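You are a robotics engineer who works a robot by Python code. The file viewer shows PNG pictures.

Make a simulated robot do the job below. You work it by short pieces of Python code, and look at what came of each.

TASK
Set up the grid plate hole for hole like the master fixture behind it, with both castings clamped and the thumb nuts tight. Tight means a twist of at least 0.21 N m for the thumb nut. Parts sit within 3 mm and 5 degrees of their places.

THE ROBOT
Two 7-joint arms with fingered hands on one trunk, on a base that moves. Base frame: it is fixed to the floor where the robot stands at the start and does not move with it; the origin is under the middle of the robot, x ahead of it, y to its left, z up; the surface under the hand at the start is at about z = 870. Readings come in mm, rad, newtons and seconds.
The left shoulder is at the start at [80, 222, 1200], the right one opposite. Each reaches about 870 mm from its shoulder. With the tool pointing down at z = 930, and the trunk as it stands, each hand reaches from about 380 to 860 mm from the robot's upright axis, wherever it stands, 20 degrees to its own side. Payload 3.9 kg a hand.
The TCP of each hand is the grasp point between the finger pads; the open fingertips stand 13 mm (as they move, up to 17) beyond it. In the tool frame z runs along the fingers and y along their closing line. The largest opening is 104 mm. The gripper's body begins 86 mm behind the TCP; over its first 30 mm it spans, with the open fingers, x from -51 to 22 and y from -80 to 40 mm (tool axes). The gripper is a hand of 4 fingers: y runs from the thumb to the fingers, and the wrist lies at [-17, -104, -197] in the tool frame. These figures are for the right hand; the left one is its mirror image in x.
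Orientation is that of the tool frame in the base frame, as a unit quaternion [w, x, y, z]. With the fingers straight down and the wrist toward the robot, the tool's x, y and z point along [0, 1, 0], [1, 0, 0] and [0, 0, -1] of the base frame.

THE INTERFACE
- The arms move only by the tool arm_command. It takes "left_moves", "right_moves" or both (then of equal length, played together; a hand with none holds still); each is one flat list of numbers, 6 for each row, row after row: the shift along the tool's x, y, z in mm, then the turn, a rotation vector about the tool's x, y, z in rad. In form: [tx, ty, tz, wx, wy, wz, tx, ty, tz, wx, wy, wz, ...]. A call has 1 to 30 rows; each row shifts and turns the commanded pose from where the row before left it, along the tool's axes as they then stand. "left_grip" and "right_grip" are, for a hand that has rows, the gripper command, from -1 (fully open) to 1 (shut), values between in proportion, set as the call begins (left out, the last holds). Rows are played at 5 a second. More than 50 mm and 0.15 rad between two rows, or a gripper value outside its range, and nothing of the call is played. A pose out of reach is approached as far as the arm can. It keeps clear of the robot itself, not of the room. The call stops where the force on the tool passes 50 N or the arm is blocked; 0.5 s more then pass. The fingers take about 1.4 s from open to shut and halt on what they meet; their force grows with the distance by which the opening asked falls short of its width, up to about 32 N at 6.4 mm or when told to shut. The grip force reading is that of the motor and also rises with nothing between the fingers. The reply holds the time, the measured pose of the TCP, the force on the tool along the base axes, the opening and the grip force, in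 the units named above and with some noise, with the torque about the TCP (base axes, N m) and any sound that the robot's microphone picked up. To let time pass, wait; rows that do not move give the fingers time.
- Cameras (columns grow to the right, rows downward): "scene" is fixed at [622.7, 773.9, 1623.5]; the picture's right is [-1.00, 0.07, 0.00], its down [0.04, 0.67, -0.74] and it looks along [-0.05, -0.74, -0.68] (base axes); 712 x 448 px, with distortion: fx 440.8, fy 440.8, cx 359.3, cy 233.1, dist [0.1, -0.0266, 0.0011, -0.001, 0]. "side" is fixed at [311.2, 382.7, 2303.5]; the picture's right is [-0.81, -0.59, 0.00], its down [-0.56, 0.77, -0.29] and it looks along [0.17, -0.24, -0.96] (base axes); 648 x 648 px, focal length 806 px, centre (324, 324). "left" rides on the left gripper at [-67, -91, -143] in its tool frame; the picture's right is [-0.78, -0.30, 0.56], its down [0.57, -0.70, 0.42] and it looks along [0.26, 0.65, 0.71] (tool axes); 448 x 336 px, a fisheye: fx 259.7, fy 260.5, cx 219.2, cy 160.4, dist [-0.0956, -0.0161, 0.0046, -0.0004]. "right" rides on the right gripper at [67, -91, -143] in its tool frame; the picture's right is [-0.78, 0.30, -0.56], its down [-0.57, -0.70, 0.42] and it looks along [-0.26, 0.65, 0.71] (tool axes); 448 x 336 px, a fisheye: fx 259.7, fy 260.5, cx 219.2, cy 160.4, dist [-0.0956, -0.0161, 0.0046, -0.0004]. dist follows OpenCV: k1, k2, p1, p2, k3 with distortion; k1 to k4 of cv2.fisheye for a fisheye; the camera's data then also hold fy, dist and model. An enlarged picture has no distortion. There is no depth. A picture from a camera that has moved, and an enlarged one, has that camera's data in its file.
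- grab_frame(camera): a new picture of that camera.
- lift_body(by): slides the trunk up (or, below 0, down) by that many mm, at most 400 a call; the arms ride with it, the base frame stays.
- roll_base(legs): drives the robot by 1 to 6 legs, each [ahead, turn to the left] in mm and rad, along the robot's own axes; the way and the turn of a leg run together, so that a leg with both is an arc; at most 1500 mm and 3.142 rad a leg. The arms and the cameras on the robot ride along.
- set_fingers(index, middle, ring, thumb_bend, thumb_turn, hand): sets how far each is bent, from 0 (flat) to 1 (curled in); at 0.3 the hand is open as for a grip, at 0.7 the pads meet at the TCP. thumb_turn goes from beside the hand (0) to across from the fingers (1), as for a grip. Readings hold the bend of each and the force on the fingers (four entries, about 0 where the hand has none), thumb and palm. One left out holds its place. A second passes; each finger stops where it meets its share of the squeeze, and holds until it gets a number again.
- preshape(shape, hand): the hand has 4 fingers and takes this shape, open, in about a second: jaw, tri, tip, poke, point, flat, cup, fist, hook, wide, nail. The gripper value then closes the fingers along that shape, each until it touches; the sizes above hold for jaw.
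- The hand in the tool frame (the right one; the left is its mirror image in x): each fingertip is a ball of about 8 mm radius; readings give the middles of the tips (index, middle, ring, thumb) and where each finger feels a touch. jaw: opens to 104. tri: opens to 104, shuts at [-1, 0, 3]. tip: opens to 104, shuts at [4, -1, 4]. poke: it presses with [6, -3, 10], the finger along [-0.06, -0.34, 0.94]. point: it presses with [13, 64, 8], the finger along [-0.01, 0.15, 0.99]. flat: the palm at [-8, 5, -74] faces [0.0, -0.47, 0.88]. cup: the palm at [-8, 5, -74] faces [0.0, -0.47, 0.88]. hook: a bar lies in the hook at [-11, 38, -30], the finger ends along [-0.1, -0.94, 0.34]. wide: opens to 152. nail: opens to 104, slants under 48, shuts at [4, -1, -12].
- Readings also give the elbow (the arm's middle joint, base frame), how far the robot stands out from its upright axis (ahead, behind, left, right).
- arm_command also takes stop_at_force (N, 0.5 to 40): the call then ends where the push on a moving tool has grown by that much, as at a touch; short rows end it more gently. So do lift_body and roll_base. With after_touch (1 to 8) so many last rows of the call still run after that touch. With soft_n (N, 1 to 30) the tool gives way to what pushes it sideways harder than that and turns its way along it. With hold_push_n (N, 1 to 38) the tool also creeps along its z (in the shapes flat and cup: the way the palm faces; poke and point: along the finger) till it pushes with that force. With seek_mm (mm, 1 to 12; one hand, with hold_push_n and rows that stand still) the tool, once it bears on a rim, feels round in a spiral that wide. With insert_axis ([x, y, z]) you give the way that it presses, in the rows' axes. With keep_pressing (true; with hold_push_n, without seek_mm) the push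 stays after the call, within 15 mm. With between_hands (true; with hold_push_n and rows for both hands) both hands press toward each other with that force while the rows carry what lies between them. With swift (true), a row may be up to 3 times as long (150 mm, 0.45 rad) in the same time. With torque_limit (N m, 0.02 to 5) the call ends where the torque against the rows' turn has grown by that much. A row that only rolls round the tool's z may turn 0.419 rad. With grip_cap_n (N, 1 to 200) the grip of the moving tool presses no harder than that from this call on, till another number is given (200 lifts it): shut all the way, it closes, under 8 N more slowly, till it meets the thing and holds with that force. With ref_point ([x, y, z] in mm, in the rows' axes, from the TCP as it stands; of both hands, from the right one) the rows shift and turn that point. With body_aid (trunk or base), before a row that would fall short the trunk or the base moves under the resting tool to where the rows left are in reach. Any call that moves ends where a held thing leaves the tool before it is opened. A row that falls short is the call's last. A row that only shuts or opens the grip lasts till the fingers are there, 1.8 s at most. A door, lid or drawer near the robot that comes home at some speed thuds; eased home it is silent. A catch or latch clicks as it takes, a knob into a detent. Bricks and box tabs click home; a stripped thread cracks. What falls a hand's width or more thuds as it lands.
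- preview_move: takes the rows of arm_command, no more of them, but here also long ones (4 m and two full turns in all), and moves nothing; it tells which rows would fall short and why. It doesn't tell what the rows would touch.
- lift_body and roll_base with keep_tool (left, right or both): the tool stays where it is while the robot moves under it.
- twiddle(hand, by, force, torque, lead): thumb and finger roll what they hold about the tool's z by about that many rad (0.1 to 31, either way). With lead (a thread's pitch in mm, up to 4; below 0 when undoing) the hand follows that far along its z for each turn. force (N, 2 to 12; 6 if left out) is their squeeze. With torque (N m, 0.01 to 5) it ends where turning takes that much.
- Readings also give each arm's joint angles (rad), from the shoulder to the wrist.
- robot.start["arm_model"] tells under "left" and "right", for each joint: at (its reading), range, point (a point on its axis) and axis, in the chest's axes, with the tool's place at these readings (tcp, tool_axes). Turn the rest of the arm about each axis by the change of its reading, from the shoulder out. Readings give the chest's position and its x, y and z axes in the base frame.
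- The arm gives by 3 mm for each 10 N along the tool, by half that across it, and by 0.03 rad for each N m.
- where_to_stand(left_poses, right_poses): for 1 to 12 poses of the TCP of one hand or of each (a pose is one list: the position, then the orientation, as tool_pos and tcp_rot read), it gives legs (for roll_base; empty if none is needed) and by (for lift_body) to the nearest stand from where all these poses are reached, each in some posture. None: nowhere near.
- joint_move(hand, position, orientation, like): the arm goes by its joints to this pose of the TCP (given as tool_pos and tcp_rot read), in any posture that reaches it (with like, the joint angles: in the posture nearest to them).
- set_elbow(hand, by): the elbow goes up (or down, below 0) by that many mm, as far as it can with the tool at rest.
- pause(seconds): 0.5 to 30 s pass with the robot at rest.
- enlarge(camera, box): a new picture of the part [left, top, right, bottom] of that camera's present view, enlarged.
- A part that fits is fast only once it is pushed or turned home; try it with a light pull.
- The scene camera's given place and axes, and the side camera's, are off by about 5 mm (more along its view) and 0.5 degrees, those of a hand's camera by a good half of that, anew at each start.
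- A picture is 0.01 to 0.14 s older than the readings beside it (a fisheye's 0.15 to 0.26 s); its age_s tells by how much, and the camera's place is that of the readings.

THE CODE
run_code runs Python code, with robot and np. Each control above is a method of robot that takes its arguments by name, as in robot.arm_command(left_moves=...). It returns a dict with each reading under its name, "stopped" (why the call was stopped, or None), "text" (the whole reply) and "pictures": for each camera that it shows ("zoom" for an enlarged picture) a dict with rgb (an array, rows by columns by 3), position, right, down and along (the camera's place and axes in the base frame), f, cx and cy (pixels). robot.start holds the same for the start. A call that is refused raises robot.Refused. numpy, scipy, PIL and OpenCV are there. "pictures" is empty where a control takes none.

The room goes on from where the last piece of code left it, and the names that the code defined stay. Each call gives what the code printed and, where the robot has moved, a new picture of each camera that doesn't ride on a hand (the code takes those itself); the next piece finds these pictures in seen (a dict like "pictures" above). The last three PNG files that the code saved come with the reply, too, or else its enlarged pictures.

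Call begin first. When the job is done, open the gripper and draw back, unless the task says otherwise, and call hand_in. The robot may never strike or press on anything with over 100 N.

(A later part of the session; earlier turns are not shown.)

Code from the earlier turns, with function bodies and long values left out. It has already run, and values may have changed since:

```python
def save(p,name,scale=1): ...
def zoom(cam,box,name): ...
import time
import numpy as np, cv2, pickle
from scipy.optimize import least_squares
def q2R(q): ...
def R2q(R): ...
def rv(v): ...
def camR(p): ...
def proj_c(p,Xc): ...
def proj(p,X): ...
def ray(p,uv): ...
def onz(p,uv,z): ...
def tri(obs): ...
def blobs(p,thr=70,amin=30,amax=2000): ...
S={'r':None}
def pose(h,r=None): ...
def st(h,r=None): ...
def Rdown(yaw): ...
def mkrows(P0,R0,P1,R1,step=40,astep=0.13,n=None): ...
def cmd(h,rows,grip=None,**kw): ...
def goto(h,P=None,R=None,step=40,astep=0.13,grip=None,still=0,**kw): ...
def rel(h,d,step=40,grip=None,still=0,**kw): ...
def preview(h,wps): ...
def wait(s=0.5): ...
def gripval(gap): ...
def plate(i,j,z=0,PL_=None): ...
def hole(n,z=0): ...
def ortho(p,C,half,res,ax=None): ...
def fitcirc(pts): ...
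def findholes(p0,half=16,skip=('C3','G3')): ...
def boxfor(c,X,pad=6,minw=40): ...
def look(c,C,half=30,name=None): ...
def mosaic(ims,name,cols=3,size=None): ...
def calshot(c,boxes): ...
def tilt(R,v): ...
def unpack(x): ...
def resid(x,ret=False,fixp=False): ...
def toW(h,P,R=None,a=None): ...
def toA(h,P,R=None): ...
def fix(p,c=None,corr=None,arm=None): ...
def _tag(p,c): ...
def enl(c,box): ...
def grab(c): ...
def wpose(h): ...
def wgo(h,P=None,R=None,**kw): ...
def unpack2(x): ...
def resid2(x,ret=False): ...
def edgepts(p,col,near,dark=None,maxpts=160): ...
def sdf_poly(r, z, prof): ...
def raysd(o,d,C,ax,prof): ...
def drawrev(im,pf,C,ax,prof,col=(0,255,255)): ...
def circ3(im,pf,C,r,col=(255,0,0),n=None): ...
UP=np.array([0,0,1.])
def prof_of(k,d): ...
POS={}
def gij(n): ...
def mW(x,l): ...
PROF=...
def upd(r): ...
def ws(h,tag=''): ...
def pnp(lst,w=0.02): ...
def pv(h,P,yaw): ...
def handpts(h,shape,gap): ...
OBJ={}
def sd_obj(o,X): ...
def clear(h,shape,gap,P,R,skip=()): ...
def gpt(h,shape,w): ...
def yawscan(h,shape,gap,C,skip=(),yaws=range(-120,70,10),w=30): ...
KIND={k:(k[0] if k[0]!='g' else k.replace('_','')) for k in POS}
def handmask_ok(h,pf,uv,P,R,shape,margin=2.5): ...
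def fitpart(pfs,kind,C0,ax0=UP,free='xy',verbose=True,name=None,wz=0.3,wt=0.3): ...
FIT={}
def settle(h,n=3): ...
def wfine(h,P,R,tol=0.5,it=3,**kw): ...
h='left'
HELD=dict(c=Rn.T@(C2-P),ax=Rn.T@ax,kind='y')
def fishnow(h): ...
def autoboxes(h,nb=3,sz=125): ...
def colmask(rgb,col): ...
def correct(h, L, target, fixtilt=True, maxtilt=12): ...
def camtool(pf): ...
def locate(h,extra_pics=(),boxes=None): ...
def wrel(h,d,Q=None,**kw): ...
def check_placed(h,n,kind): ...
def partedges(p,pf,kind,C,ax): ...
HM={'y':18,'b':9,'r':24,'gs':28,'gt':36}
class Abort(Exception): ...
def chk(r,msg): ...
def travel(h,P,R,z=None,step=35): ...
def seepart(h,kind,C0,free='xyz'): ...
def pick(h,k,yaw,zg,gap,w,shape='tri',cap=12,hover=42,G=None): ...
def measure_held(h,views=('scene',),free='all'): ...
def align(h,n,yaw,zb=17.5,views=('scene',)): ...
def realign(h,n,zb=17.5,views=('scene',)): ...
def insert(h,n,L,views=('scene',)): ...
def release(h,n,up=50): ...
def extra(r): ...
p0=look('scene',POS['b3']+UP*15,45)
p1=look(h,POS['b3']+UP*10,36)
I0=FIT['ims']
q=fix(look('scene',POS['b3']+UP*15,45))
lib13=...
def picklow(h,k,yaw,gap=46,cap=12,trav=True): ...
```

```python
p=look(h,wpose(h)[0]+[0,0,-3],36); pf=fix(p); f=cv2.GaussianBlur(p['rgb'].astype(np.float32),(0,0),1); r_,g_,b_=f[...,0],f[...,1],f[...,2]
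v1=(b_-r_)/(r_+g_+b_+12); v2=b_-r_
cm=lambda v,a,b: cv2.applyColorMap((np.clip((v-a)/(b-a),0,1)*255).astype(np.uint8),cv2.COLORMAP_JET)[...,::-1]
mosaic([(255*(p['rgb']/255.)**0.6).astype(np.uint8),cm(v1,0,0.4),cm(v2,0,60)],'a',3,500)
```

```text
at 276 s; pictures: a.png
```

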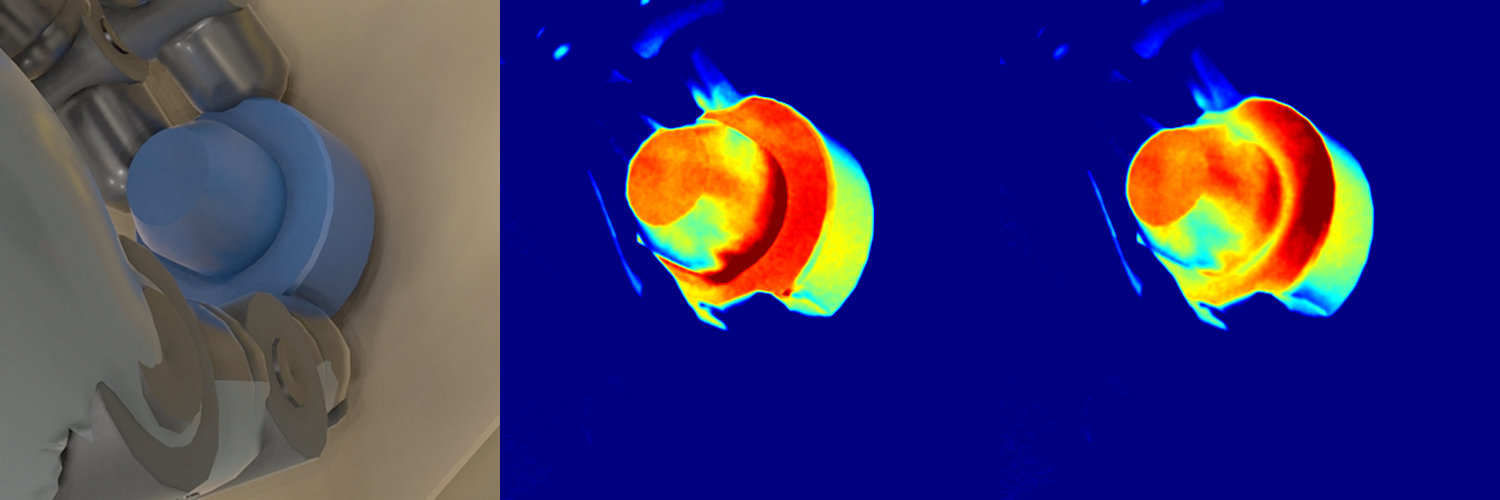

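```python
lib14=r'''
def fitpart(pfs,kind,C0,ax0=UP,free='xy',verbose=True,name=None,wz=0.3,wt=0.3):
    prof=PROF[kind]; E=[]
    for pf in pfs:
        e=partedges(pf,pf,kind,C0,ax0); E.append([pf,e,ray(pf,e)])
    hm=HM[kind]; M0=C0+ax0*hm
    def get(x):
        x=np.r_[x,np.zeros(5-len(x))]; ax=rv([x[3]/30,x[4]/30,0])@ax0; return M0+x[:3]-ax*hm,ax
    N={'xy':2,'xyz':3,'all':5}[free]
    def sds(x):
        C,ax=get(x); return [raysd(pf['position'],d,C,ax,prof) for pf,e,d in E]
    def solve(x,keep,fs,n):
        x=np.r_[x,np.zeros(n-len(x))]; pw=np.array([0.02,0.02,wz,wt,wt])[:n]
        def f(x):
            C,ax=get(x); return np.r_[np.concatenate([raysd(e[0]['position'],e[2][k],C,ax,prof) for e,k in zip(E,keep) if k.any()]),pw*x]
        def jac(x):
            f0=f(x); return np.array([(f(x+0.04*v)-f0)/0.04 for v in np.eye(n)]).T
        return least_squares(f,x,jac=jac,loss='cauchy',f_scale=fs,max_nfev=10,xtol=1e-3)
    # coarse: best inlier count over a lateral grid
    best=None
    for dx in np.arange(-4.5,4.6,1.5):
        for dy in np.arange(-4.5,4.6,1.5):
            C,ax=get([dx,dy]); s=np.concatenate([raysd(pf['position'],d[::3],C,ax,prof) for pf,e,d in E]); sc=np.exp(-(s/0.8)**2).sum()-0.7*(s>1.2).sum()
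            if best is None or sc>best[0]: best=(sc,[dx,dy])
    x=np.array(best[1])
    for lo,fs,n in [(-1.6,0.4,2),(-1.0,0.25,min(N,3)),(-0.8,0.2,N),(-0.45,0.12,N)]:
        keep=[(s>lo)&(s<-2*lo) for s in sds(x)]; s=solve(x,keep,fs,n); x=s.x
    C,ax=get(x)
    if verbose: print('  fit',kind,'C',C.round(2),'tilt',np.degrees(ax[:2]).round(1),'inl',[(int(k.sum()),len(k)) for k in keep],'med %.2f'%np.median(np.abs(s.fun)))
    ims=[]
    for (pf,e,d),k in zip(E,keep):
        im=(255*(pf['rgb']/255.)**0.7).astype(np.uint8); drawrev(im,pf,C,ax,prof)
        for u,kk in zip(e,k):
            if not kk: cv2.circle(im,(int(u[0]),int(u[1])),1,(255,0,255),-1)
        ims.append(im)
    FIT['ims']=ims; FIT['inl']=[int(k.sum()) for k in keep]; FIT['med']=np.median(np.abs(s.fun))
    return C,ax
'''
open('lib14.py','w').write(lib14); exec(lib14)
G=np.array([-2.5,-2.4,2.3]); P,Rn=camtool(pf); t0=time.time(); C,ax=fitpart([pf],'b',P+Rn@G-UP*9,free='all'); print(Rn.T@(C+ax*9-P),time.time()-t0); I0=FIT['ims']
if np.hypot(*ax[:2])<0.08:
    chk(wrel(h,[0,0,15],step=2.5,stop_at_force=8),'lift'); ws(h,'lift'); chk(wrel(h,[0,0,45],step=10,still=3),'up'); ws(h,'up')
    p=look(h,wpose(h)[0]+Rn@G,36); pf=fix(p); P,Rn2=camtool(pf)
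    C,ax=fitpart([pf],'b',P+Rn2@G-UP*9,free='all'); HELD.update(c=Rn2.T@(C-P),ax=Rn2.T@ax,kind='b',gap=46,shape='tri'); print(HELD); OBJ.pop('b3')
mosaic(I0+FIT['ims'],'a',3,450)
```

```text
fit b C [624.3  300.11 876.01] tilt [ 0.2 -1.1] inl [(113, 231)] med 0.03
[-3.946 -2.247  1.311] 0.5540785789489746
lift l t 278.3 W [628.  303.6 902.3] yaw -40.1 z [-0.001  0.001] F [1.9, 0.1, -0.8] M [0.05, -0.03, 0.0] gap 25.6 ff [5.3, 5.1, 0.0, 0.0, 10.2, 0.0] I [-9.6 20.6  4.2] T [ -0.1 -21.    2. ]
up l t 280.0 W [627.2 304.3 945.5] yaw -40.1 z [-0.001  0.001] F [0.03, -0.07, -1.08] M [-0.03, 0.0, 0.0] gap 25.6 ff [5.3, 5.2, 0.0, 0.0, 10.1, 0.0] I [-9.6 20.6  4.2] T [ -0.1 -21.    2. ]
  fit b C [625.8  300.92 934.77] tilt [ 0.2 -1.2] inl [(143, 245)] med 0.03
{'c': array([-3.632, -2.018, 10.736]), 'ax': array([-0.014,  0.017, -1.   ]), 'kind': 'b', 'gap': 46, 'shape': 'tri'}
at 280 s; pictures: scene, side, a.png
```

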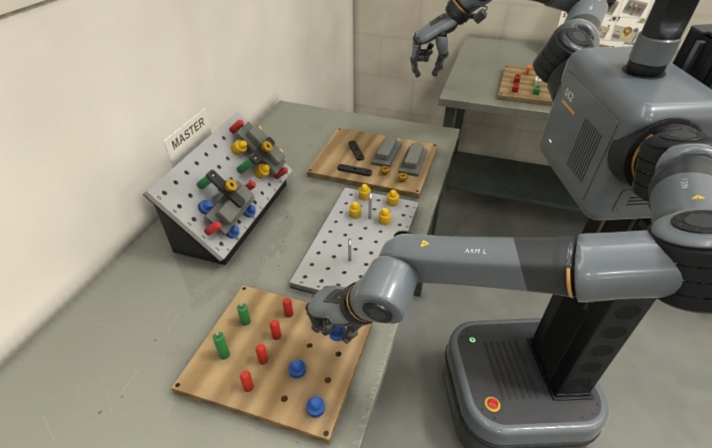

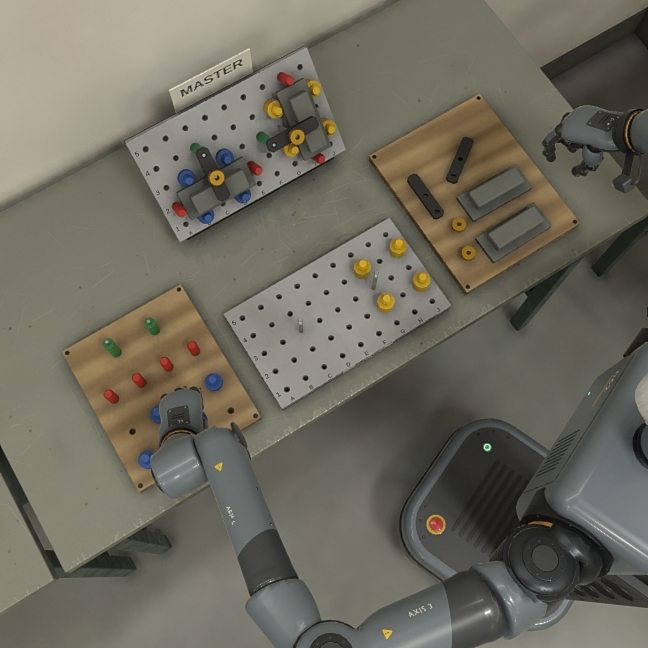

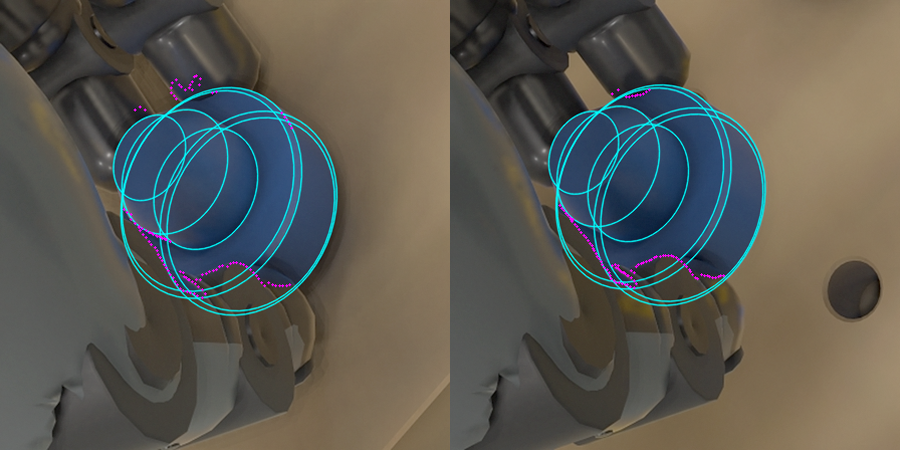

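```python
L=align('left','D3',-69); L=insert('left','D3',L); release('left','D3',up=65)
```

```text
clear (10.2, 'studC3')
hover l t 288.3 W [581.3  16.8 905. ] yaw -68.8 z [-0.     0.005] F [-0.08, 0.1, -1.41] M [0.0, 0.0, -0.01] gap 24.8 ff [5.4, 5.3, 0.0, 0.1, 10.1, 0.0] I [-9.1 19.6  3.6] T [  0.4 -21.    1.8]
  locate n 22 rms 0.053 dTCP [ 0.7 -1.3  0.4] drot [ 0.32  0.24 -0.01]
  fit b C [577.68  15.55 893.49] tilt [ 1.7 -2.3] inl [(138, 235), (78, 227)] med 0.07
  in tool [-3.997 -2.092 11.301] [ 0.013  0.039 -0.999]
  e [-1.339  1.098 -5.712] tilt 2.9
  locate n 19 rms 0.056 dTCP [ 1.3 -1.9 -0.9] drot [ 0.25  0.19 -0.05]
  fit b C [576.76  17.94 888.64] tilt [ 0.2 -0.1] inl [(138, 240), (78, 239)] med 0.08
  in tool [-4.018 -2.081 11.35 ] [ 0.016  0.039 -0.999]
  e [-0.419 -1.288 -0.86 ] tilt 0.2
  locate n 19 rms 0.047 dTCP [ 0.3 -2.3 -1.8] drot [ 0.38  0.37 -0.07]
  fit b C [576.8   15.67 886.73] tilt [ 0.3 -0.1] inl [(144, 242), (76, 237)] med 0.06
  in tool [-3.977 -1.982 11.567] [ 0.018  0.038 -0.999]
  e [-0.455  0.98   1.049] tilt 0.3
  locate n 19 rms 0.054 dTCP [ 1.8 -0.2 -0.2] drot [ 0.4   0.29 -0.12]
  fit b C [576.67  17.43 888.48] tilt [0.  0.3] inl [(136, 237), (75, 237)] med 0.07
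  in tool [-3.509 -2.254 11.506] [ 0.016  0.03  -0.999]
  e [-0.332 -0.776 -0.699] tilt 0.3
  locate n 19 rms 0.050 dTCP [ 1.7 -1.6 -1.5] drot [ 0.28  0.3  -0.07]
  fit b C [576.73  16.27 886.72] tilt [-0.7  0.6] inl [(135, 238), (76, 237)] med 0.06
  in tool [-3.64  -2.316 11.59 ] [ 0.005  0.021 -1.   ]
  e [-0.39   0.387  1.059] tilt 0.9
in l t 297.5 W [577.7  19.7 883.9] yaw -68.9 z [ 0.031 -0.031] F [0.52, -0.68, 1.6] M [0.05, 0.02, 0.01] gap 24.0 ff [5.8, 6.3, 0.1, 0.1, 12.4, 0.0] I [-9.5 20.5  3.1] T [  0.2 -22.2   3.2]
  locate n 17 rms 0.059 dTCP [ 1.  -1.3 -0.7] drot [ 0.38  0.28 -0.03]
  fit b C [575.92  17.01 871.67] tilt [-1.  -0.4] inl [(135, 238), (78, 243)] med 0.06
  in tool [-3.517 -2.264 11.668] [-0.004  0.034 -0.999]
  seat [-0.425  0.353  1.392]
open l t 299.4 W [577.6  18.9 885.1] yaw -68.9 z [ 0.029 -0.03 ] F [0.57, -0.72, 2.63] M [0.16, 0.08, 0.01] gap 49.8 ff [0.0, 0.1, 0.1, 0.0, 4.4, 0.0] I [-9.7 31.2  4.4] T [ -0.3 -34.5   3.4]
  locate n 24 rms 0.037 dTCP [ 1.  -1.1 -1.1] drot [ 0.31  0.33 -0.1 ]
  fit b C [576.35  16.12 870.46] tilt [ 0.6 -0.2] inl [(230, 242)] med 0.04
  placed D3 [ 0.01 -0.53  0.18]
at 303 s; pictures: scene, side, b.png, c.png
```

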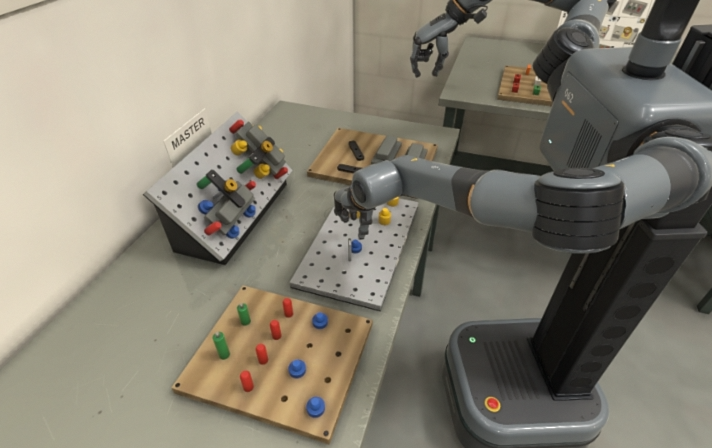

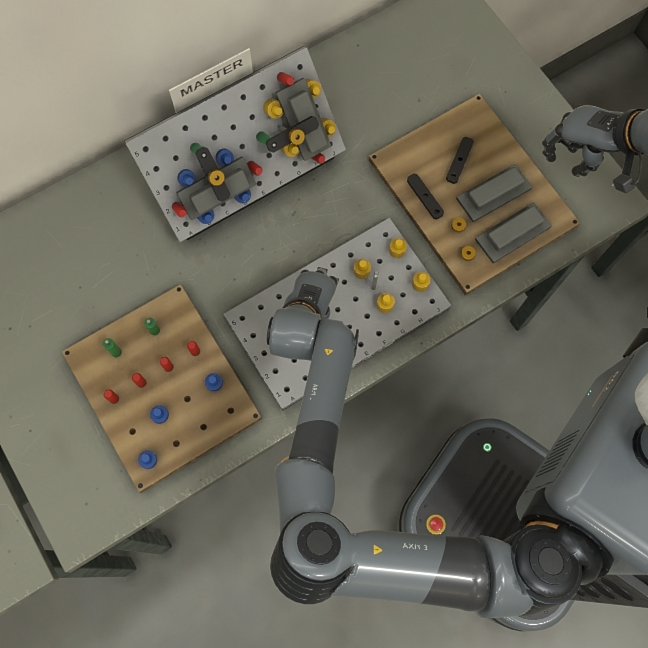

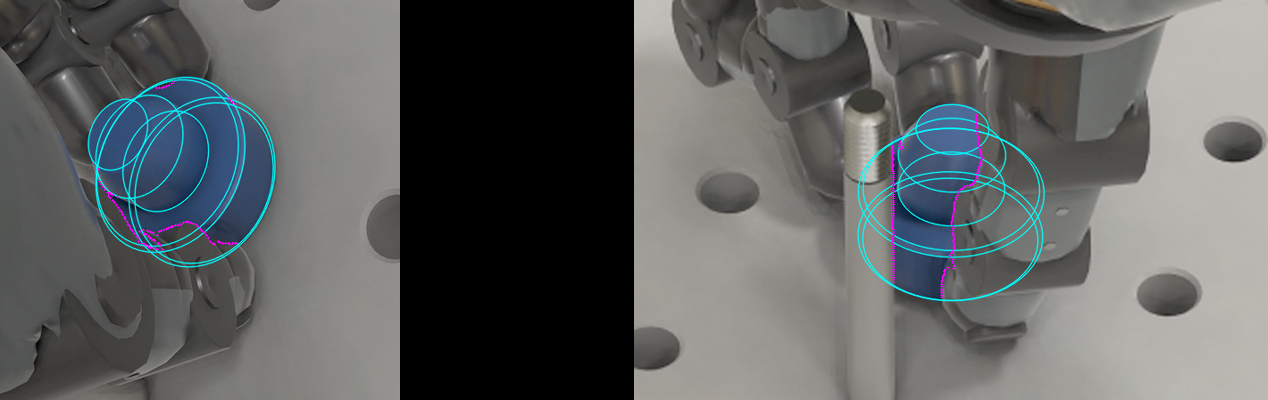

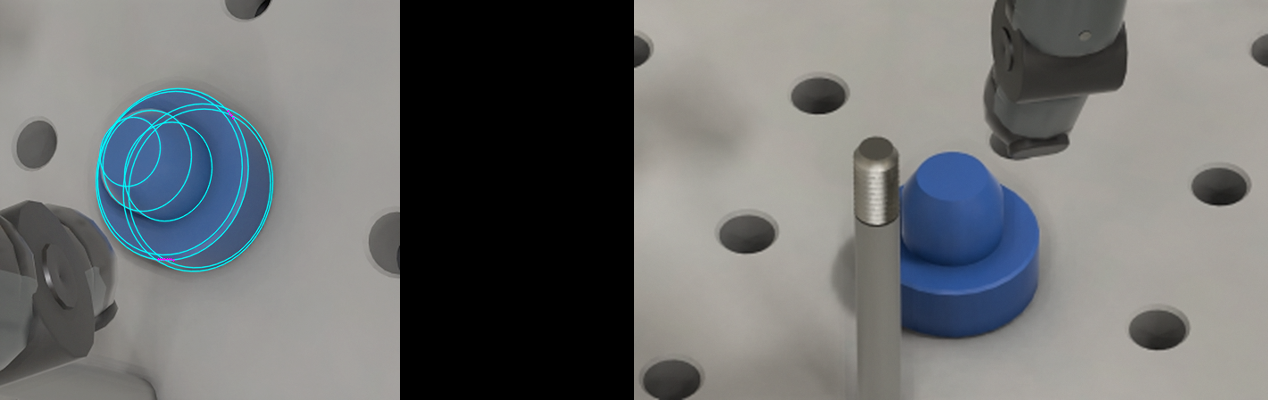

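```python
lib15=r'''
def realign(h,n,zb=17.5,views=('scene',)):
    for it in range(5):
        L=measure_held(h,views); tl=np.degrees(np.hypot(*L['ax'][:2])); e=hole(n,zb)-L['C']; tip=L['C']-L['ax']*8-hole(n); print('  e',e,'tilt %.1f'%tl)
        if np.linalg.norm(tip[:2])<0.7 and abs(e[2])<2.5 and tl<3: break
        if np.linalg.norm(e[:2])>8 or tl>15: raise Abort('big error')
        g=1 if np.linalg.norm(tip[:2])>1.8 else 0.55
        if tl>=3: correct(h,L,hole(n,zb))
        else: wrel(h,[-g*tip[0],-g*tip[1],e[2] if abs(e[2])>2 else 0],step=3,still=3)
    mosaic(FIT['ims'],'b',2,400); return L
def goto(h,P=None,R=None,step=40,astep=0.13,grip=None,still=0,**kw):
    P0,R0=pose(h); P=P0 if P is None else np.array(P,float); R=R0 if R is None else R
    rows=mkrows(P0,R0,P,R,step,astep)+[[0]*6]*still
    while rows:
        r=cmd(h,rows[:30],grip,**kw); rows=rows[30:]
        if r['stopped']: print('STOPPED',r['stopped'][:70]); break
    return r
'''
open('lib15.py','w').write(lib15); exec(lib15)
exec(open('lib13.py').read().replace('zg=10.5','zg=9.5').replace('[-2.5,-2.4,2.3]','[-3.0,-2.2,2.3]'))
print(yawscan('left','tri',46,POS['b4']+UP*10,['b4'],yaws=range(-60,31,10)))
picklow('left','b4',-10)
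L=align('left','B3',-15); L=insert('left','B3',L); release('left','B3',up=65)
```

```text
{-60: (14.0, 'b2'), -50: (12.9, 'b2'), -40: (14.7, 'b2'), -30: (19.1, 'b2'), -20: (25.2, 'b2'), -10: (32.5, 'b2'), 0: (39.9, 'b2'), 10: (46.6, 'b2'), 20: (52.5, 'b2'), 30: (58.4, 'b2')}
clear (32.8, 'b2')
  fit b C [668.1  402.53 870.31] tilt [0. 0.] inl [(194, 225)] med 0.04
  d [ -0.503  -2.47  -36.47 ]
  fit b C [668.96 401.42 868.88] tilt [0. 0.] inl [(163, 236)] med 0.06
  d [-1.758 -0.379 -6.965]
STOPPED stopped in row 12 (left hand): the force on the tool changed by as muc
touch l t 316.6 W [668.2 406.  880. ] yaw -10.1 z [-0.    -0.004] F [0.09, -0.17, 1.18] M [-0.01, 0.04, -0.01] gap 46.5 ff [0.0, 0.0, 0.0, 0.0, 0.6, 0.0] I [-9.7 31.2  4.4] T [  0.2 -32.2   2.9]
  fit b C [668.9  402.65 869.56] tilt [0. 0.] inl [(143, 232)] med 0.05
  d [2.464 0.389 0.52 ]
shut l t 319.5 W [668.1 405.4 879.9] yaw -10.1 z [-0.    -0.004] F [1.46, -0.71, 0.84] M [0.01, -0.01, -0.02] gap 25.2 ff [5.8, 7.1, 0.1, 0.0, 11.3, 0.0] I [-9.6 20.   4.3] T [ -0.3 -20.9   2. ]
  fit b C [667.31 402.46 870.7 ] tilt [ 0.3 -0.7] inl [(112, 230)] med 0.03
  in tool [-2.649 -2.048  0.778] G [-3.  -2.2  2.3]
lift0 l t 321.3 W [668.8 406.7 884.1] yaw -10.1 z [-0.    -0.004] F [0.55, -0.29, -0.81] M [0.0, 0.03, 0.0] gap 24.9 ff [5.3, 6.6, 0.0, 0.1, 10.9, 0.1] I [-9.6 20.   4.3] T [ -0.3 -20.9   2. ]
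  fit b C [665.84 401.38 873.5 ] tilt [0.5 0. ] inl [(114, 228)] med 0.04
  in tool [-2.708 -2.26   0.702]
lift l t 323.1 W [667.3 406.  898.2] yaw -10.1 z [-0.    -0.004] F [0.1, -0.4, -0.7] M [-0.01, 0.0, 0.01] gap 25.2 ff [5.1, 6.5, 0.1, 0.1, 11.2, 0.0] I [-9.6 20.   4.3] T [ -0.3 -20.9   2. ]
up l t 324.8 W [667.7 406.6 945.5] yaw -10.1 z [-0.    -0.004] F [0.01, -0.01, -1.17] M [-0.02, 0.03, 0.0] gap 25.2 ff [5.3, 6.5, 0.0, 0.1, 11.2, 0.0] I [-9.6 20.   4.3] T [ -0.3 -20.9   2. ]
  fit b C [666.84 403.08 933.89] tilt [ 1.2 -0.1] inl [(137, 239)] med 0.04
  held [-2.48  -2.453 10.637] [-0.003  0.022 -1.   ]
clear (26.3, 'studC3')
hover l t 333.2 W [609.2  91.8 903.7] yaw -15.0 z [0.001 0.002] F [-0.04, 0.03, -0.94] M [-0.04, 0.02, 0.02] gap 25.2 ff [5.3, 6.5, 0.0, 0.0, 11.0, 0.1] I [-9.6 20.   4.3] T [ -0.3 -20.9   2. ]
  locate n 28 rms 0.054 dTCP [ 0.8  1.1 -1.4] drot [-0.34  0.03 -0.05]
  fit b C [608.56  91.   892.38] tilt [ 1.5 -0. ] inl [(126, 222), (106, 222)] med 0.06
  in tool [-2.215 -1.737 11.612] [ 0.002  0.023 -1.   ]
  e [-2.25  -0.173 -4.601] tilt 1.5
  locate n 24 rms 0.058 dTCP [ 0.5  1.4 -0.1] drot [-0.11  0.05 -0.1 ]
  fit b C [607.68  90.84 887.56] tilt [1.7 0.2] inl [(128, 224), (105, 222)] med 0.07
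  in tool [-2.335 -1.825 11.631] [ 0.008  0.026 -1.   ]
  e [-1.364 -0.015  0.223] tilt 1.7
  locate n 26 rms 0.057 dTCP [-0.1  1.9  0.7] drot [-0.16  0.09 -0.06]
  fit b C [606.95  90.67 887.67] tilt [2.1 0.5] inl [(128, 224), (108, 220)] med 0.06
  in tool [-2.194 -1.71  12.003] [ 0.013  0.031 -0.999]
  e [-0.64   0.155  0.104] tilt 2.1
STOPPED stopped in row 17 (left hand): the force on the tool changed by as muc
in l t 339.8 W [607.6  91.6 882.1] yaw -14.9 z [0.001 0.002] F [0.34, 1.63, 0.6] M [0.04, -0.02, -0.04] gap 24.6 ff [5.4, 6.6, 0.1, 0.0, 11.2, 0.0] I [-8.7 19.5  3.9] T [  0.3 -21.9   1.8]
  locate n 21 rms 0.057 dTCP [ 1.4  2.2 -0.5] drot [-0.24  0.13 -0.14]
  fit b C [606.17  90.38 870.9 ] tilt [ 1.3 -0.5] inl [(131, 225), (107, 230)] med 0.06
  in tool [-2.043 -2.245 11.46 ] [-0.007  0.023 -1.   ]
  seat [-0.144 -0.443  0.621]
open l t 341.4 W [608.5  89.6 882.9] yaw -15.0 z [-0.001  0.003] F [0.25, 0.45, 0.32] M [-0.01, 0.0, 0.04] gap 46.0 ff [0.1, 0.1, 0.0, 0.0, 0.3, 0.0] I [-10.2  29.8   4.3] T [  0.1 -32.2   3.4]
  locate n 23 rms 0.045 dTCP [ 1.3  1.2 -1.3] drot [-0.25  0.07 -0.12]
  fit b C [606.66  90.46 870.33] tilt [-0.4 -0.2] inl [(212, 231)] med 0.02
  placed B3 [ 0.35 -0.37  0.05]
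at 345 s; pictures: scene, side, a.png, b.png, c.png
```

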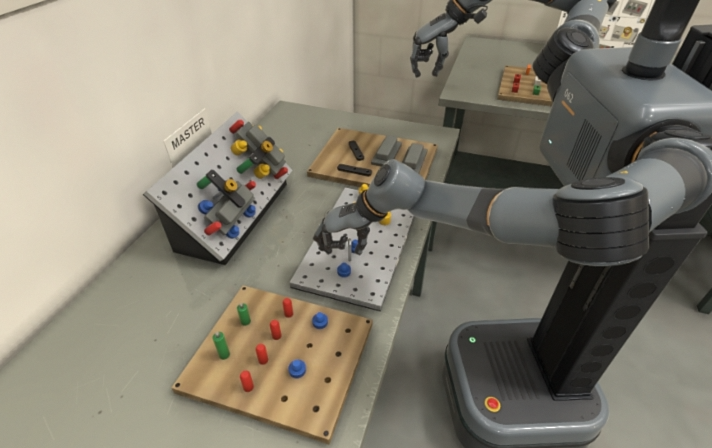

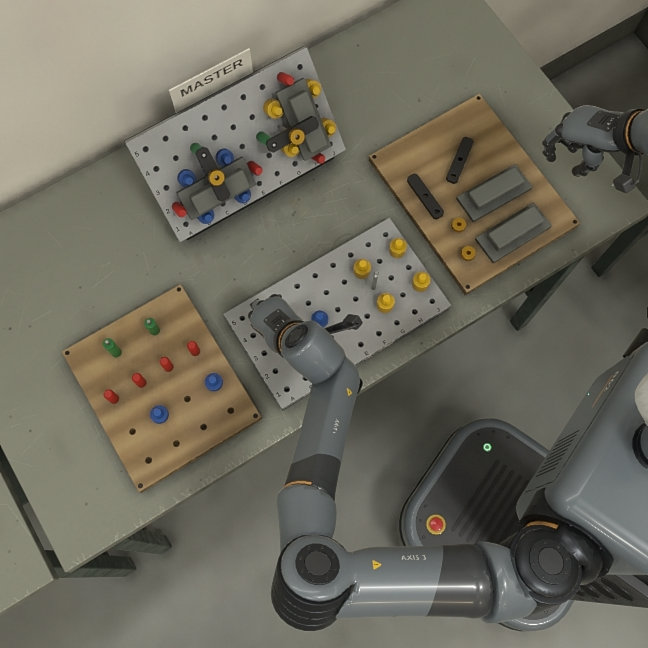

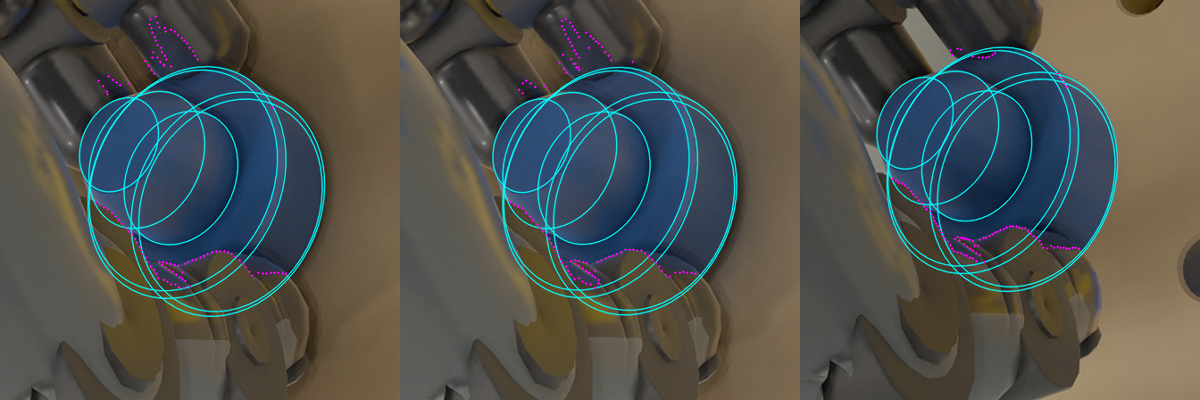

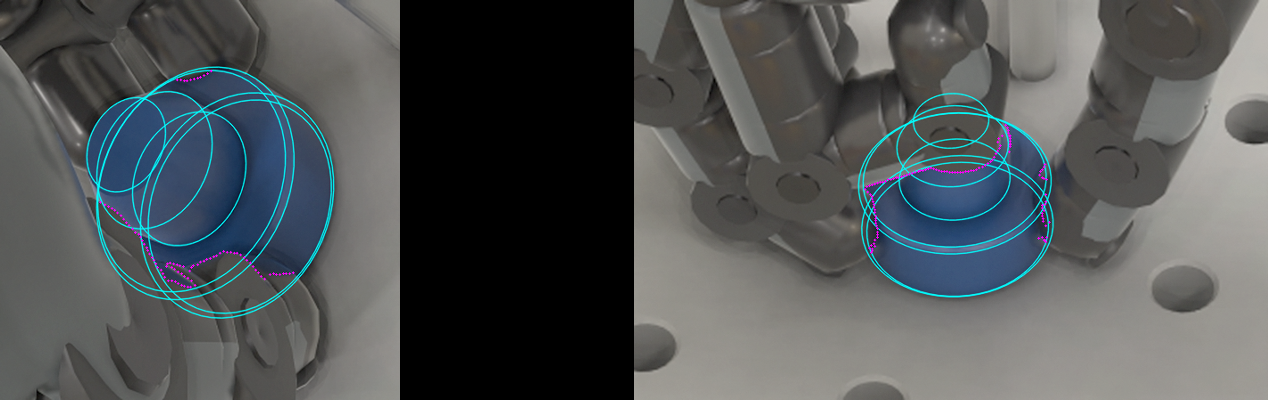

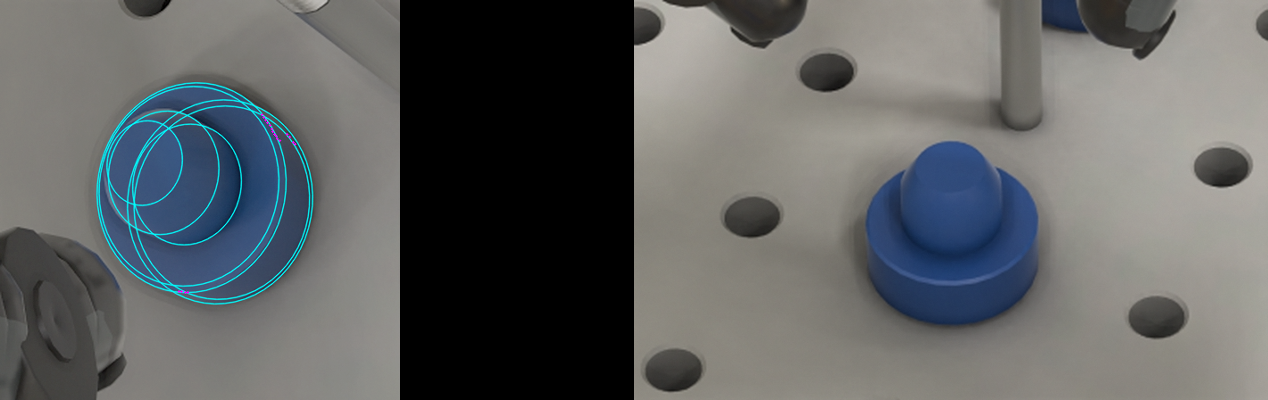

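```python
for k in ['b1','b2']: print(k,yawscan('left','tri',46,POS[k]+UP*9.5,[k],yaws=range(-100,61,10)))
for n in ['B1','D1']: print(n,yawscan('left','tri',46,hole(n,9.5),yaws=range(-90,41,10)))
for k,y in [('b1',-90),('b1',35),('b2',35)]: print(k,y,pv('left',POS[k]+UP*11,y))
```

```text
b1 {-100: (18.2, 'r1'), -90: (13.4, 'r1'), -80: (10.0, 'r1'), -70: (9.3, 'r1'), -60: (11.6, 'r1'), -50: (5.1, 'r1'), -40: (-1.6, 'r1'), -30: (-3.2, 'r1'), -20: (0.1, 'r1'), -10: (-3.8, 'r1'), 0: (-0.8, 'r1'), 10: (6.6, 'r1'), 20: (15.6, 'r1'), 30: (14.3, 'r2'), 40: (16.8, 'r2'), 50: (23.0, 'r2'), 60: (31.3, 'r2')}
b2 {-100: (18.1, 'r3'), -90: (13.3, 'r3'), -80: (9.9, 'r3'), -70: (9.3, 'r3'), -60: (11.7, 'r3'), -50: (4.9, 'r3'), -40: (-1.7, 'r3'), -30: (-3.2, 'r3'), -20: (-0.0, 'r3'), -10: (-3.8, 'r3'), 0: (-0.7, 'r3'), 10: (6.8, 'r3'), 20: (15.8, 'r3'), 30: (14.1, 'r4'), 40: (16.7, 'r4'), 50: (23.0, 'r4'), 60: (31.3, 'r4')}
B1 {-90: (26.7, 'studC3'), -80: (27.1, 'studC3'), -70: (20.6, 'studC3'), -60: (17.8, 'studC3'), -50: (14.1, 'B3'), -40: (11.2, 'B3'), -30: (11.2, 'B3'), -20: (12.7, 'B3'), -10: (10.8, 'B3'), 0: (11.7, 'B3'), 10: (15.4, 'B3'), 20: (21.2, 'B3'), 30: (28.2, 'B3'), 40: (35.5, 'B3')}
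D1 {-90: (29.9, 'D3'), -80: (27.2, 'D3'), -70: (25.9, 'D3'), -60: (19.2, 'D3'), -50: (14.1, 'D3'), -40: (11.2, 'D3'), -30: (11.2, 'D3'), -20: (12.7, 'D3'), -10: (10.8, 'D3'), 0: (11.7, 'D3'), 10: (15.4, 'D3'), 20: (17.6, 'studC3'), 30: (21.4, 'studC3'), 40: (28.6, 'studC3')}
b1 -90 every row is in reach
b1 35 every row is in reach
b2 35 every row is in reach
at 345 s; pictures: scene, side
```

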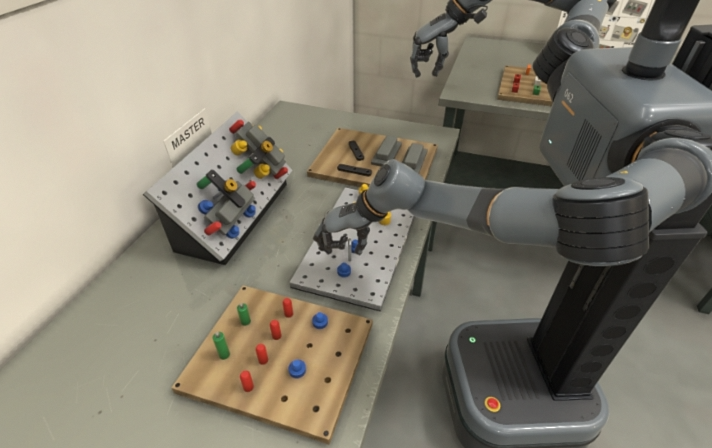

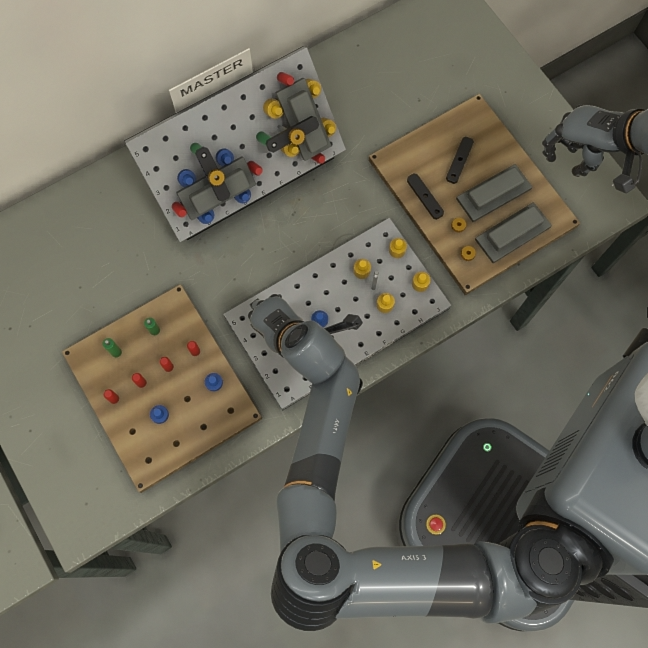

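```python
picklow('left','b2',22)
L=align('left','D1',18); L=insert('left','D1',L); release('left','D1',up=65)
```

```text
clear (14.8, 'r4')
  fit b C [703.56 327.72 868.81] tilt [0. 0.] inl [(200, 244)] med 0.04
  d [ -0.197   0.965 -37.328]
  fit b C [703.66 326.96 868.99] tilt [0. 0.] inl [(156, 237)] med 0.05
  d [-0.446 -1.021 -5.779]
STOPPED stopped in row 12 (left hand): the force on the tool changed by as muc
touch l t 357.5 W [704.5 331.9 880.7] yaw 21.9 z [-0.002 -0.004] F [-0.31, 0.07, 1.3] M [-0.01, 0.07, 0.03] gap 44.4 ff [0.0, 0.1, 0.0, 0.0, 1.9, 0.0] I [-10.2  29.8   4.3] T [ -0.5 -30.7   3.5]
  fit b C [704.5  327.69 869.86] tilt [0. 0.] inl [(132, 229)] med 0.04
  d [-0.105 -0.613  0.595]
shut l t 360.3 W [704.5 331.9 880.4] yaw 21.9 z [-0. -0.] F [-0.4, -0.12, 1.31] M [0.0, -0.01, -0.02] gap 22.6 ff [6.1, 4.9, 0.0, 0.0, 12.0, 0.0] I [-10.   20.2   3.6] T [ -0.2 -22.    2.3]
  fit b C [704.03 327.25 869.96] tilt [ 1.1 -0.4] inl [(109, 239)] med 0.03
  in tool [-3.968 -3.023  1.202] G [-3.  -2.2  2.3]
lift0 l t 361.9 W [703.7 333.1 883.5] yaw 21.9 z [-0. -0.] F [0.78, -0.23, -1.26] M [0.02, -0.02, 0.04] gap 22.5 ff [6.2, 4.8, 0.0, 0.0, 10.7, 0.1] I [-10.   20.2   3.6] T [ -0.2 -22.    2.3]
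  fit b C [700.71 326.42 874.  ] tilt [1.3 0.1] inl [(116, 233)] med 0.04
  in tool [-4.206 -2.997  1.16 ]
lift l t 363.6 W [703.8 333.  899.9] yaw 21.9 z [-0.001 -0.002] F [-0.5, 0.8, -0.9] M [0.0, 0.01, 0.03] gap 22.7 ff [6.0, 5.2, 0.0, 0.1, 11.0, 0.1] I [-10.   20.2   3.6] T [ -0.2 -22.    2.3]
up l t 365.3 W [703.  330.4 944.2] yaw 21.9 z [0.001 0.001] F [-0.18, 0.63, -0.9] M [0.0, 0.02, 0.02] gap 22.7 ff [5.9, 5.3, 0.0, 0.0, 11.0, 0.0] I [-10.   20.2   3.6] T [ -0.2 -22.    2.3]
  fit b C [702.28 325.99 932.71] tilt [ 2.1 -0.7] inl [(129, 231)] med 0.03
  held [-3.693 -3.004 11.182] [-0.027  0.029 -0.999]
clear (16.5, 'studC3')
hover l t 374.1 W [505.7  51.2 905.6] yaw 18.4 z [-0.004  0.   ] F [-0.04, 0.05, -0.98] M [-0.01, 0.01, -0.01] gap 22.6 ff [7.4, 4.4, 0.0, 0.1, 11.3, 0.0] I [-10.   20.2   3.6] T [ -0.2 -22.    2.3]
  locate n 33 rms 0.064 dTCP [-1.5  1.8 -0.7] drot [-0.27 -0.33 -0.02]
  fit b C [503.88  47.33 894.12] tilt [ 2.  -0.2] inl [(132, 234)] med 0.03
  in tool [-4.063 -3.072 11.335] [-0.021  0.031 -0.999]
  e [-1.711 -0.701 -6.342] tilt 2.0
  locate n 27 rms 0.075 dTCP [-0.6  2.6 -1.1] drot [-0.35 -0.36 -0.  ]
  fit b C [502.69  46.01 888.02] tilt [ 1.9 -0. ] inl [(137, 237)] med 0.03
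  in tool [-4.104 -3.058 11.355] [-0.019  0.03  -0.999]
  e [-0.523  0.619 -0.241] tilt 1.9
STOPPED stopped in row 6 (left hand): the force on the tool changed by as much
in l t 377.8 W [503.7  48.9 895. ] yaw 18.4 z [-0.004  0.   ] F [-1.34, 0.25, 0.22] M [0.02, 0.01, 0.03] gap 22.6 ff [7.1, 4.5, 0.0, 0.0, 12.3, 0.1] I [-10.   20.2   3.6] T [  0.7 -21.8   2.2]
  locate n 26 rms 0.075 dTCP [-0.2  2.  -1.9] drot [-0.32 -0.32 -0.09]
  fit b C [502.82  46.24 884.14] tilt [ 2.3 -0.5] inl [(136, 236)] med 0.02
  in tool [-3.835 -3.077 11.427] [-0.028  0.033 -0.999]
  seat [ 0.647 -0.384 13.856]
Traceback (most recent call last):
  File "code47", line 3, in <module>
    L=align('left','D1',18); L=insert('left','D1',L); release('left','D1',up=65)
                               ~~~~~~^^^^^^^^^^^^^^^
Abort: not seated
at 378 s; pictures: scene, side, a.png, b.png
```

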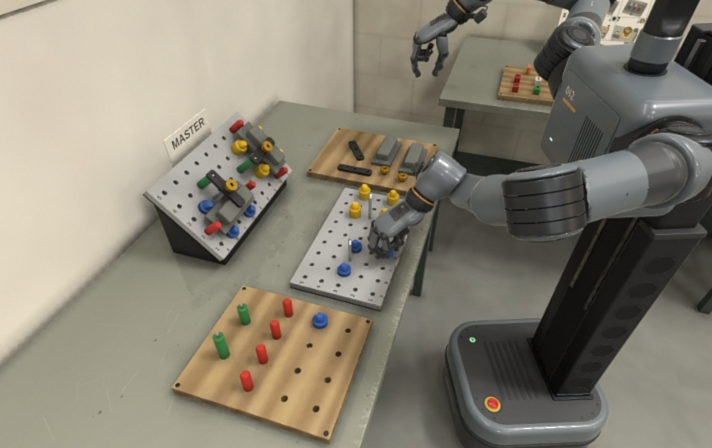

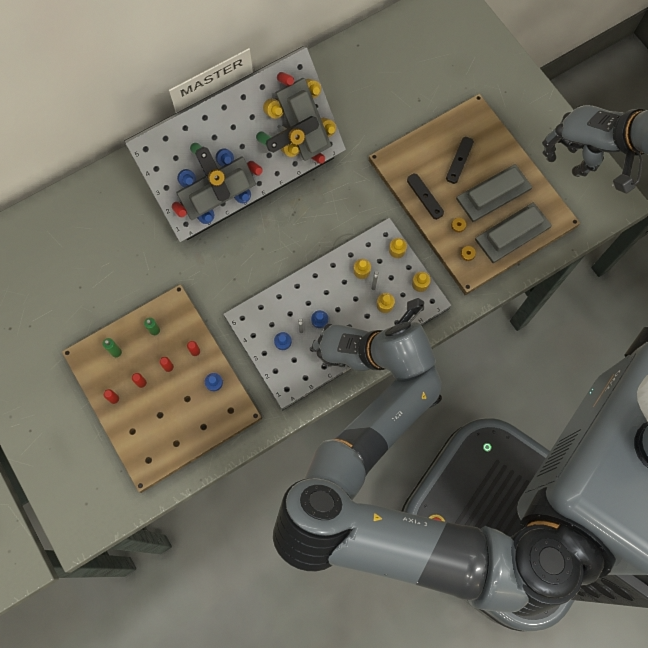

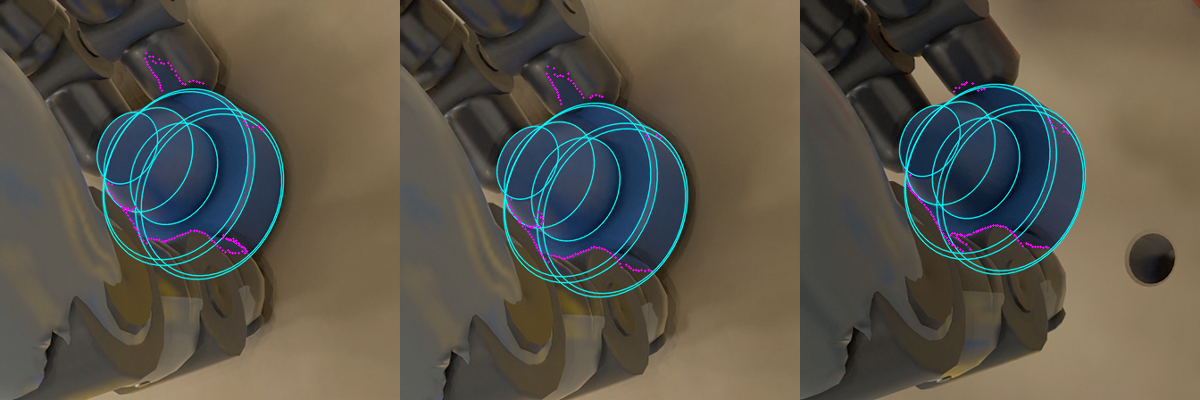

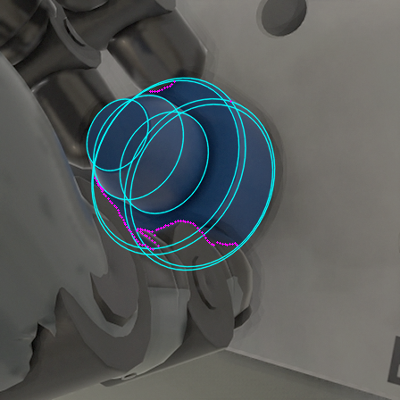

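```python
wrel(h,[-1.0,0.3,0.3],still=2); ws(h)
L=measure_held(h); print(L['C']-hole('D1'))
L=insert('left','D1',L); release('left','D1',up=65)
```

```text
l t 378.5 W [503.7  49.4 896.2] yaw 18.4 z [-0.004  0.   ] F [0.21, 0.02, -1.38] M [0.01, 0.01, 0.02] gap 22.6 ff [7.4, 4.6, 0.0, 0.1, 11.5, 0.0] I [-10.   20.2   3.6] T [ -0.1 -22.4   3.6]
  locate n 22 rms 0.075 dTCP [ 0.1  3.  -2.2] drot [-0.41 -0.23 -0.03]
  fit b C [502.19  46.12 884.5 ] tilt [1.8 0.2] inl [(139, 240)] med 0.03
  in tool [-4.094 -3.09  11.376] [-0.015  0.028 -0.999]
[ 0.023 -0.508 14.219]
STOPPED stopped in row 15 (left hand): the force on the tool changed by as muc
in l t 382.9 W [503.3  49.2 881.9] yaw 18.4 z [-0.004  0.   ] F [-0.75, 0.03, 1.02] M [0.0, -0.02, -0.03] gap 22.5 ff [7.6, 4.7, 0.0, 0.1, 12.0, 0.0] I [-10.   20.2   3.6] T [ -0.1 -22.4   3.6]
  locate n 28 rms 0.081 dTCP [0.1 2.3 0.8] drot [-0.23 -0.37 -0.06]
  fit b C [502.07  46.04 871.76] tilt [1.2 0.6] inl [(140, 236)] med 0.04
  in tool [-4.403 -3.193 11.201] [-0.004  0.021 -1.   ]
  seat [-0.102 -0.581  1.484]
open l t 384.5 W [503.4  49.  881.8] yaw 18.4 z [-0.004  0.   ] F [-0.12, 0.19, 0.83] M [0.0, 0.03, 0.01] gap 46.3 ff [0.1, 0.0, 0.0, 0.1, 0.0, 0.1] I [-10.5  31.4   4.3] T [ -0.3 -30.7   2.8]
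  locate n 34 rms 0.084 dTCP [-1.5  2.3 -1.1] drot [-0.38 -0.39 -0.04]
  fit b C [502.74  46.63 870.14] tilt [-0.3 -1.1] inl [(229, 244)] med 0.02
  placed D1 [ 0.57  0.01 -0.14]
at 388 s; pictures: scene, side, b.png, c.png
```

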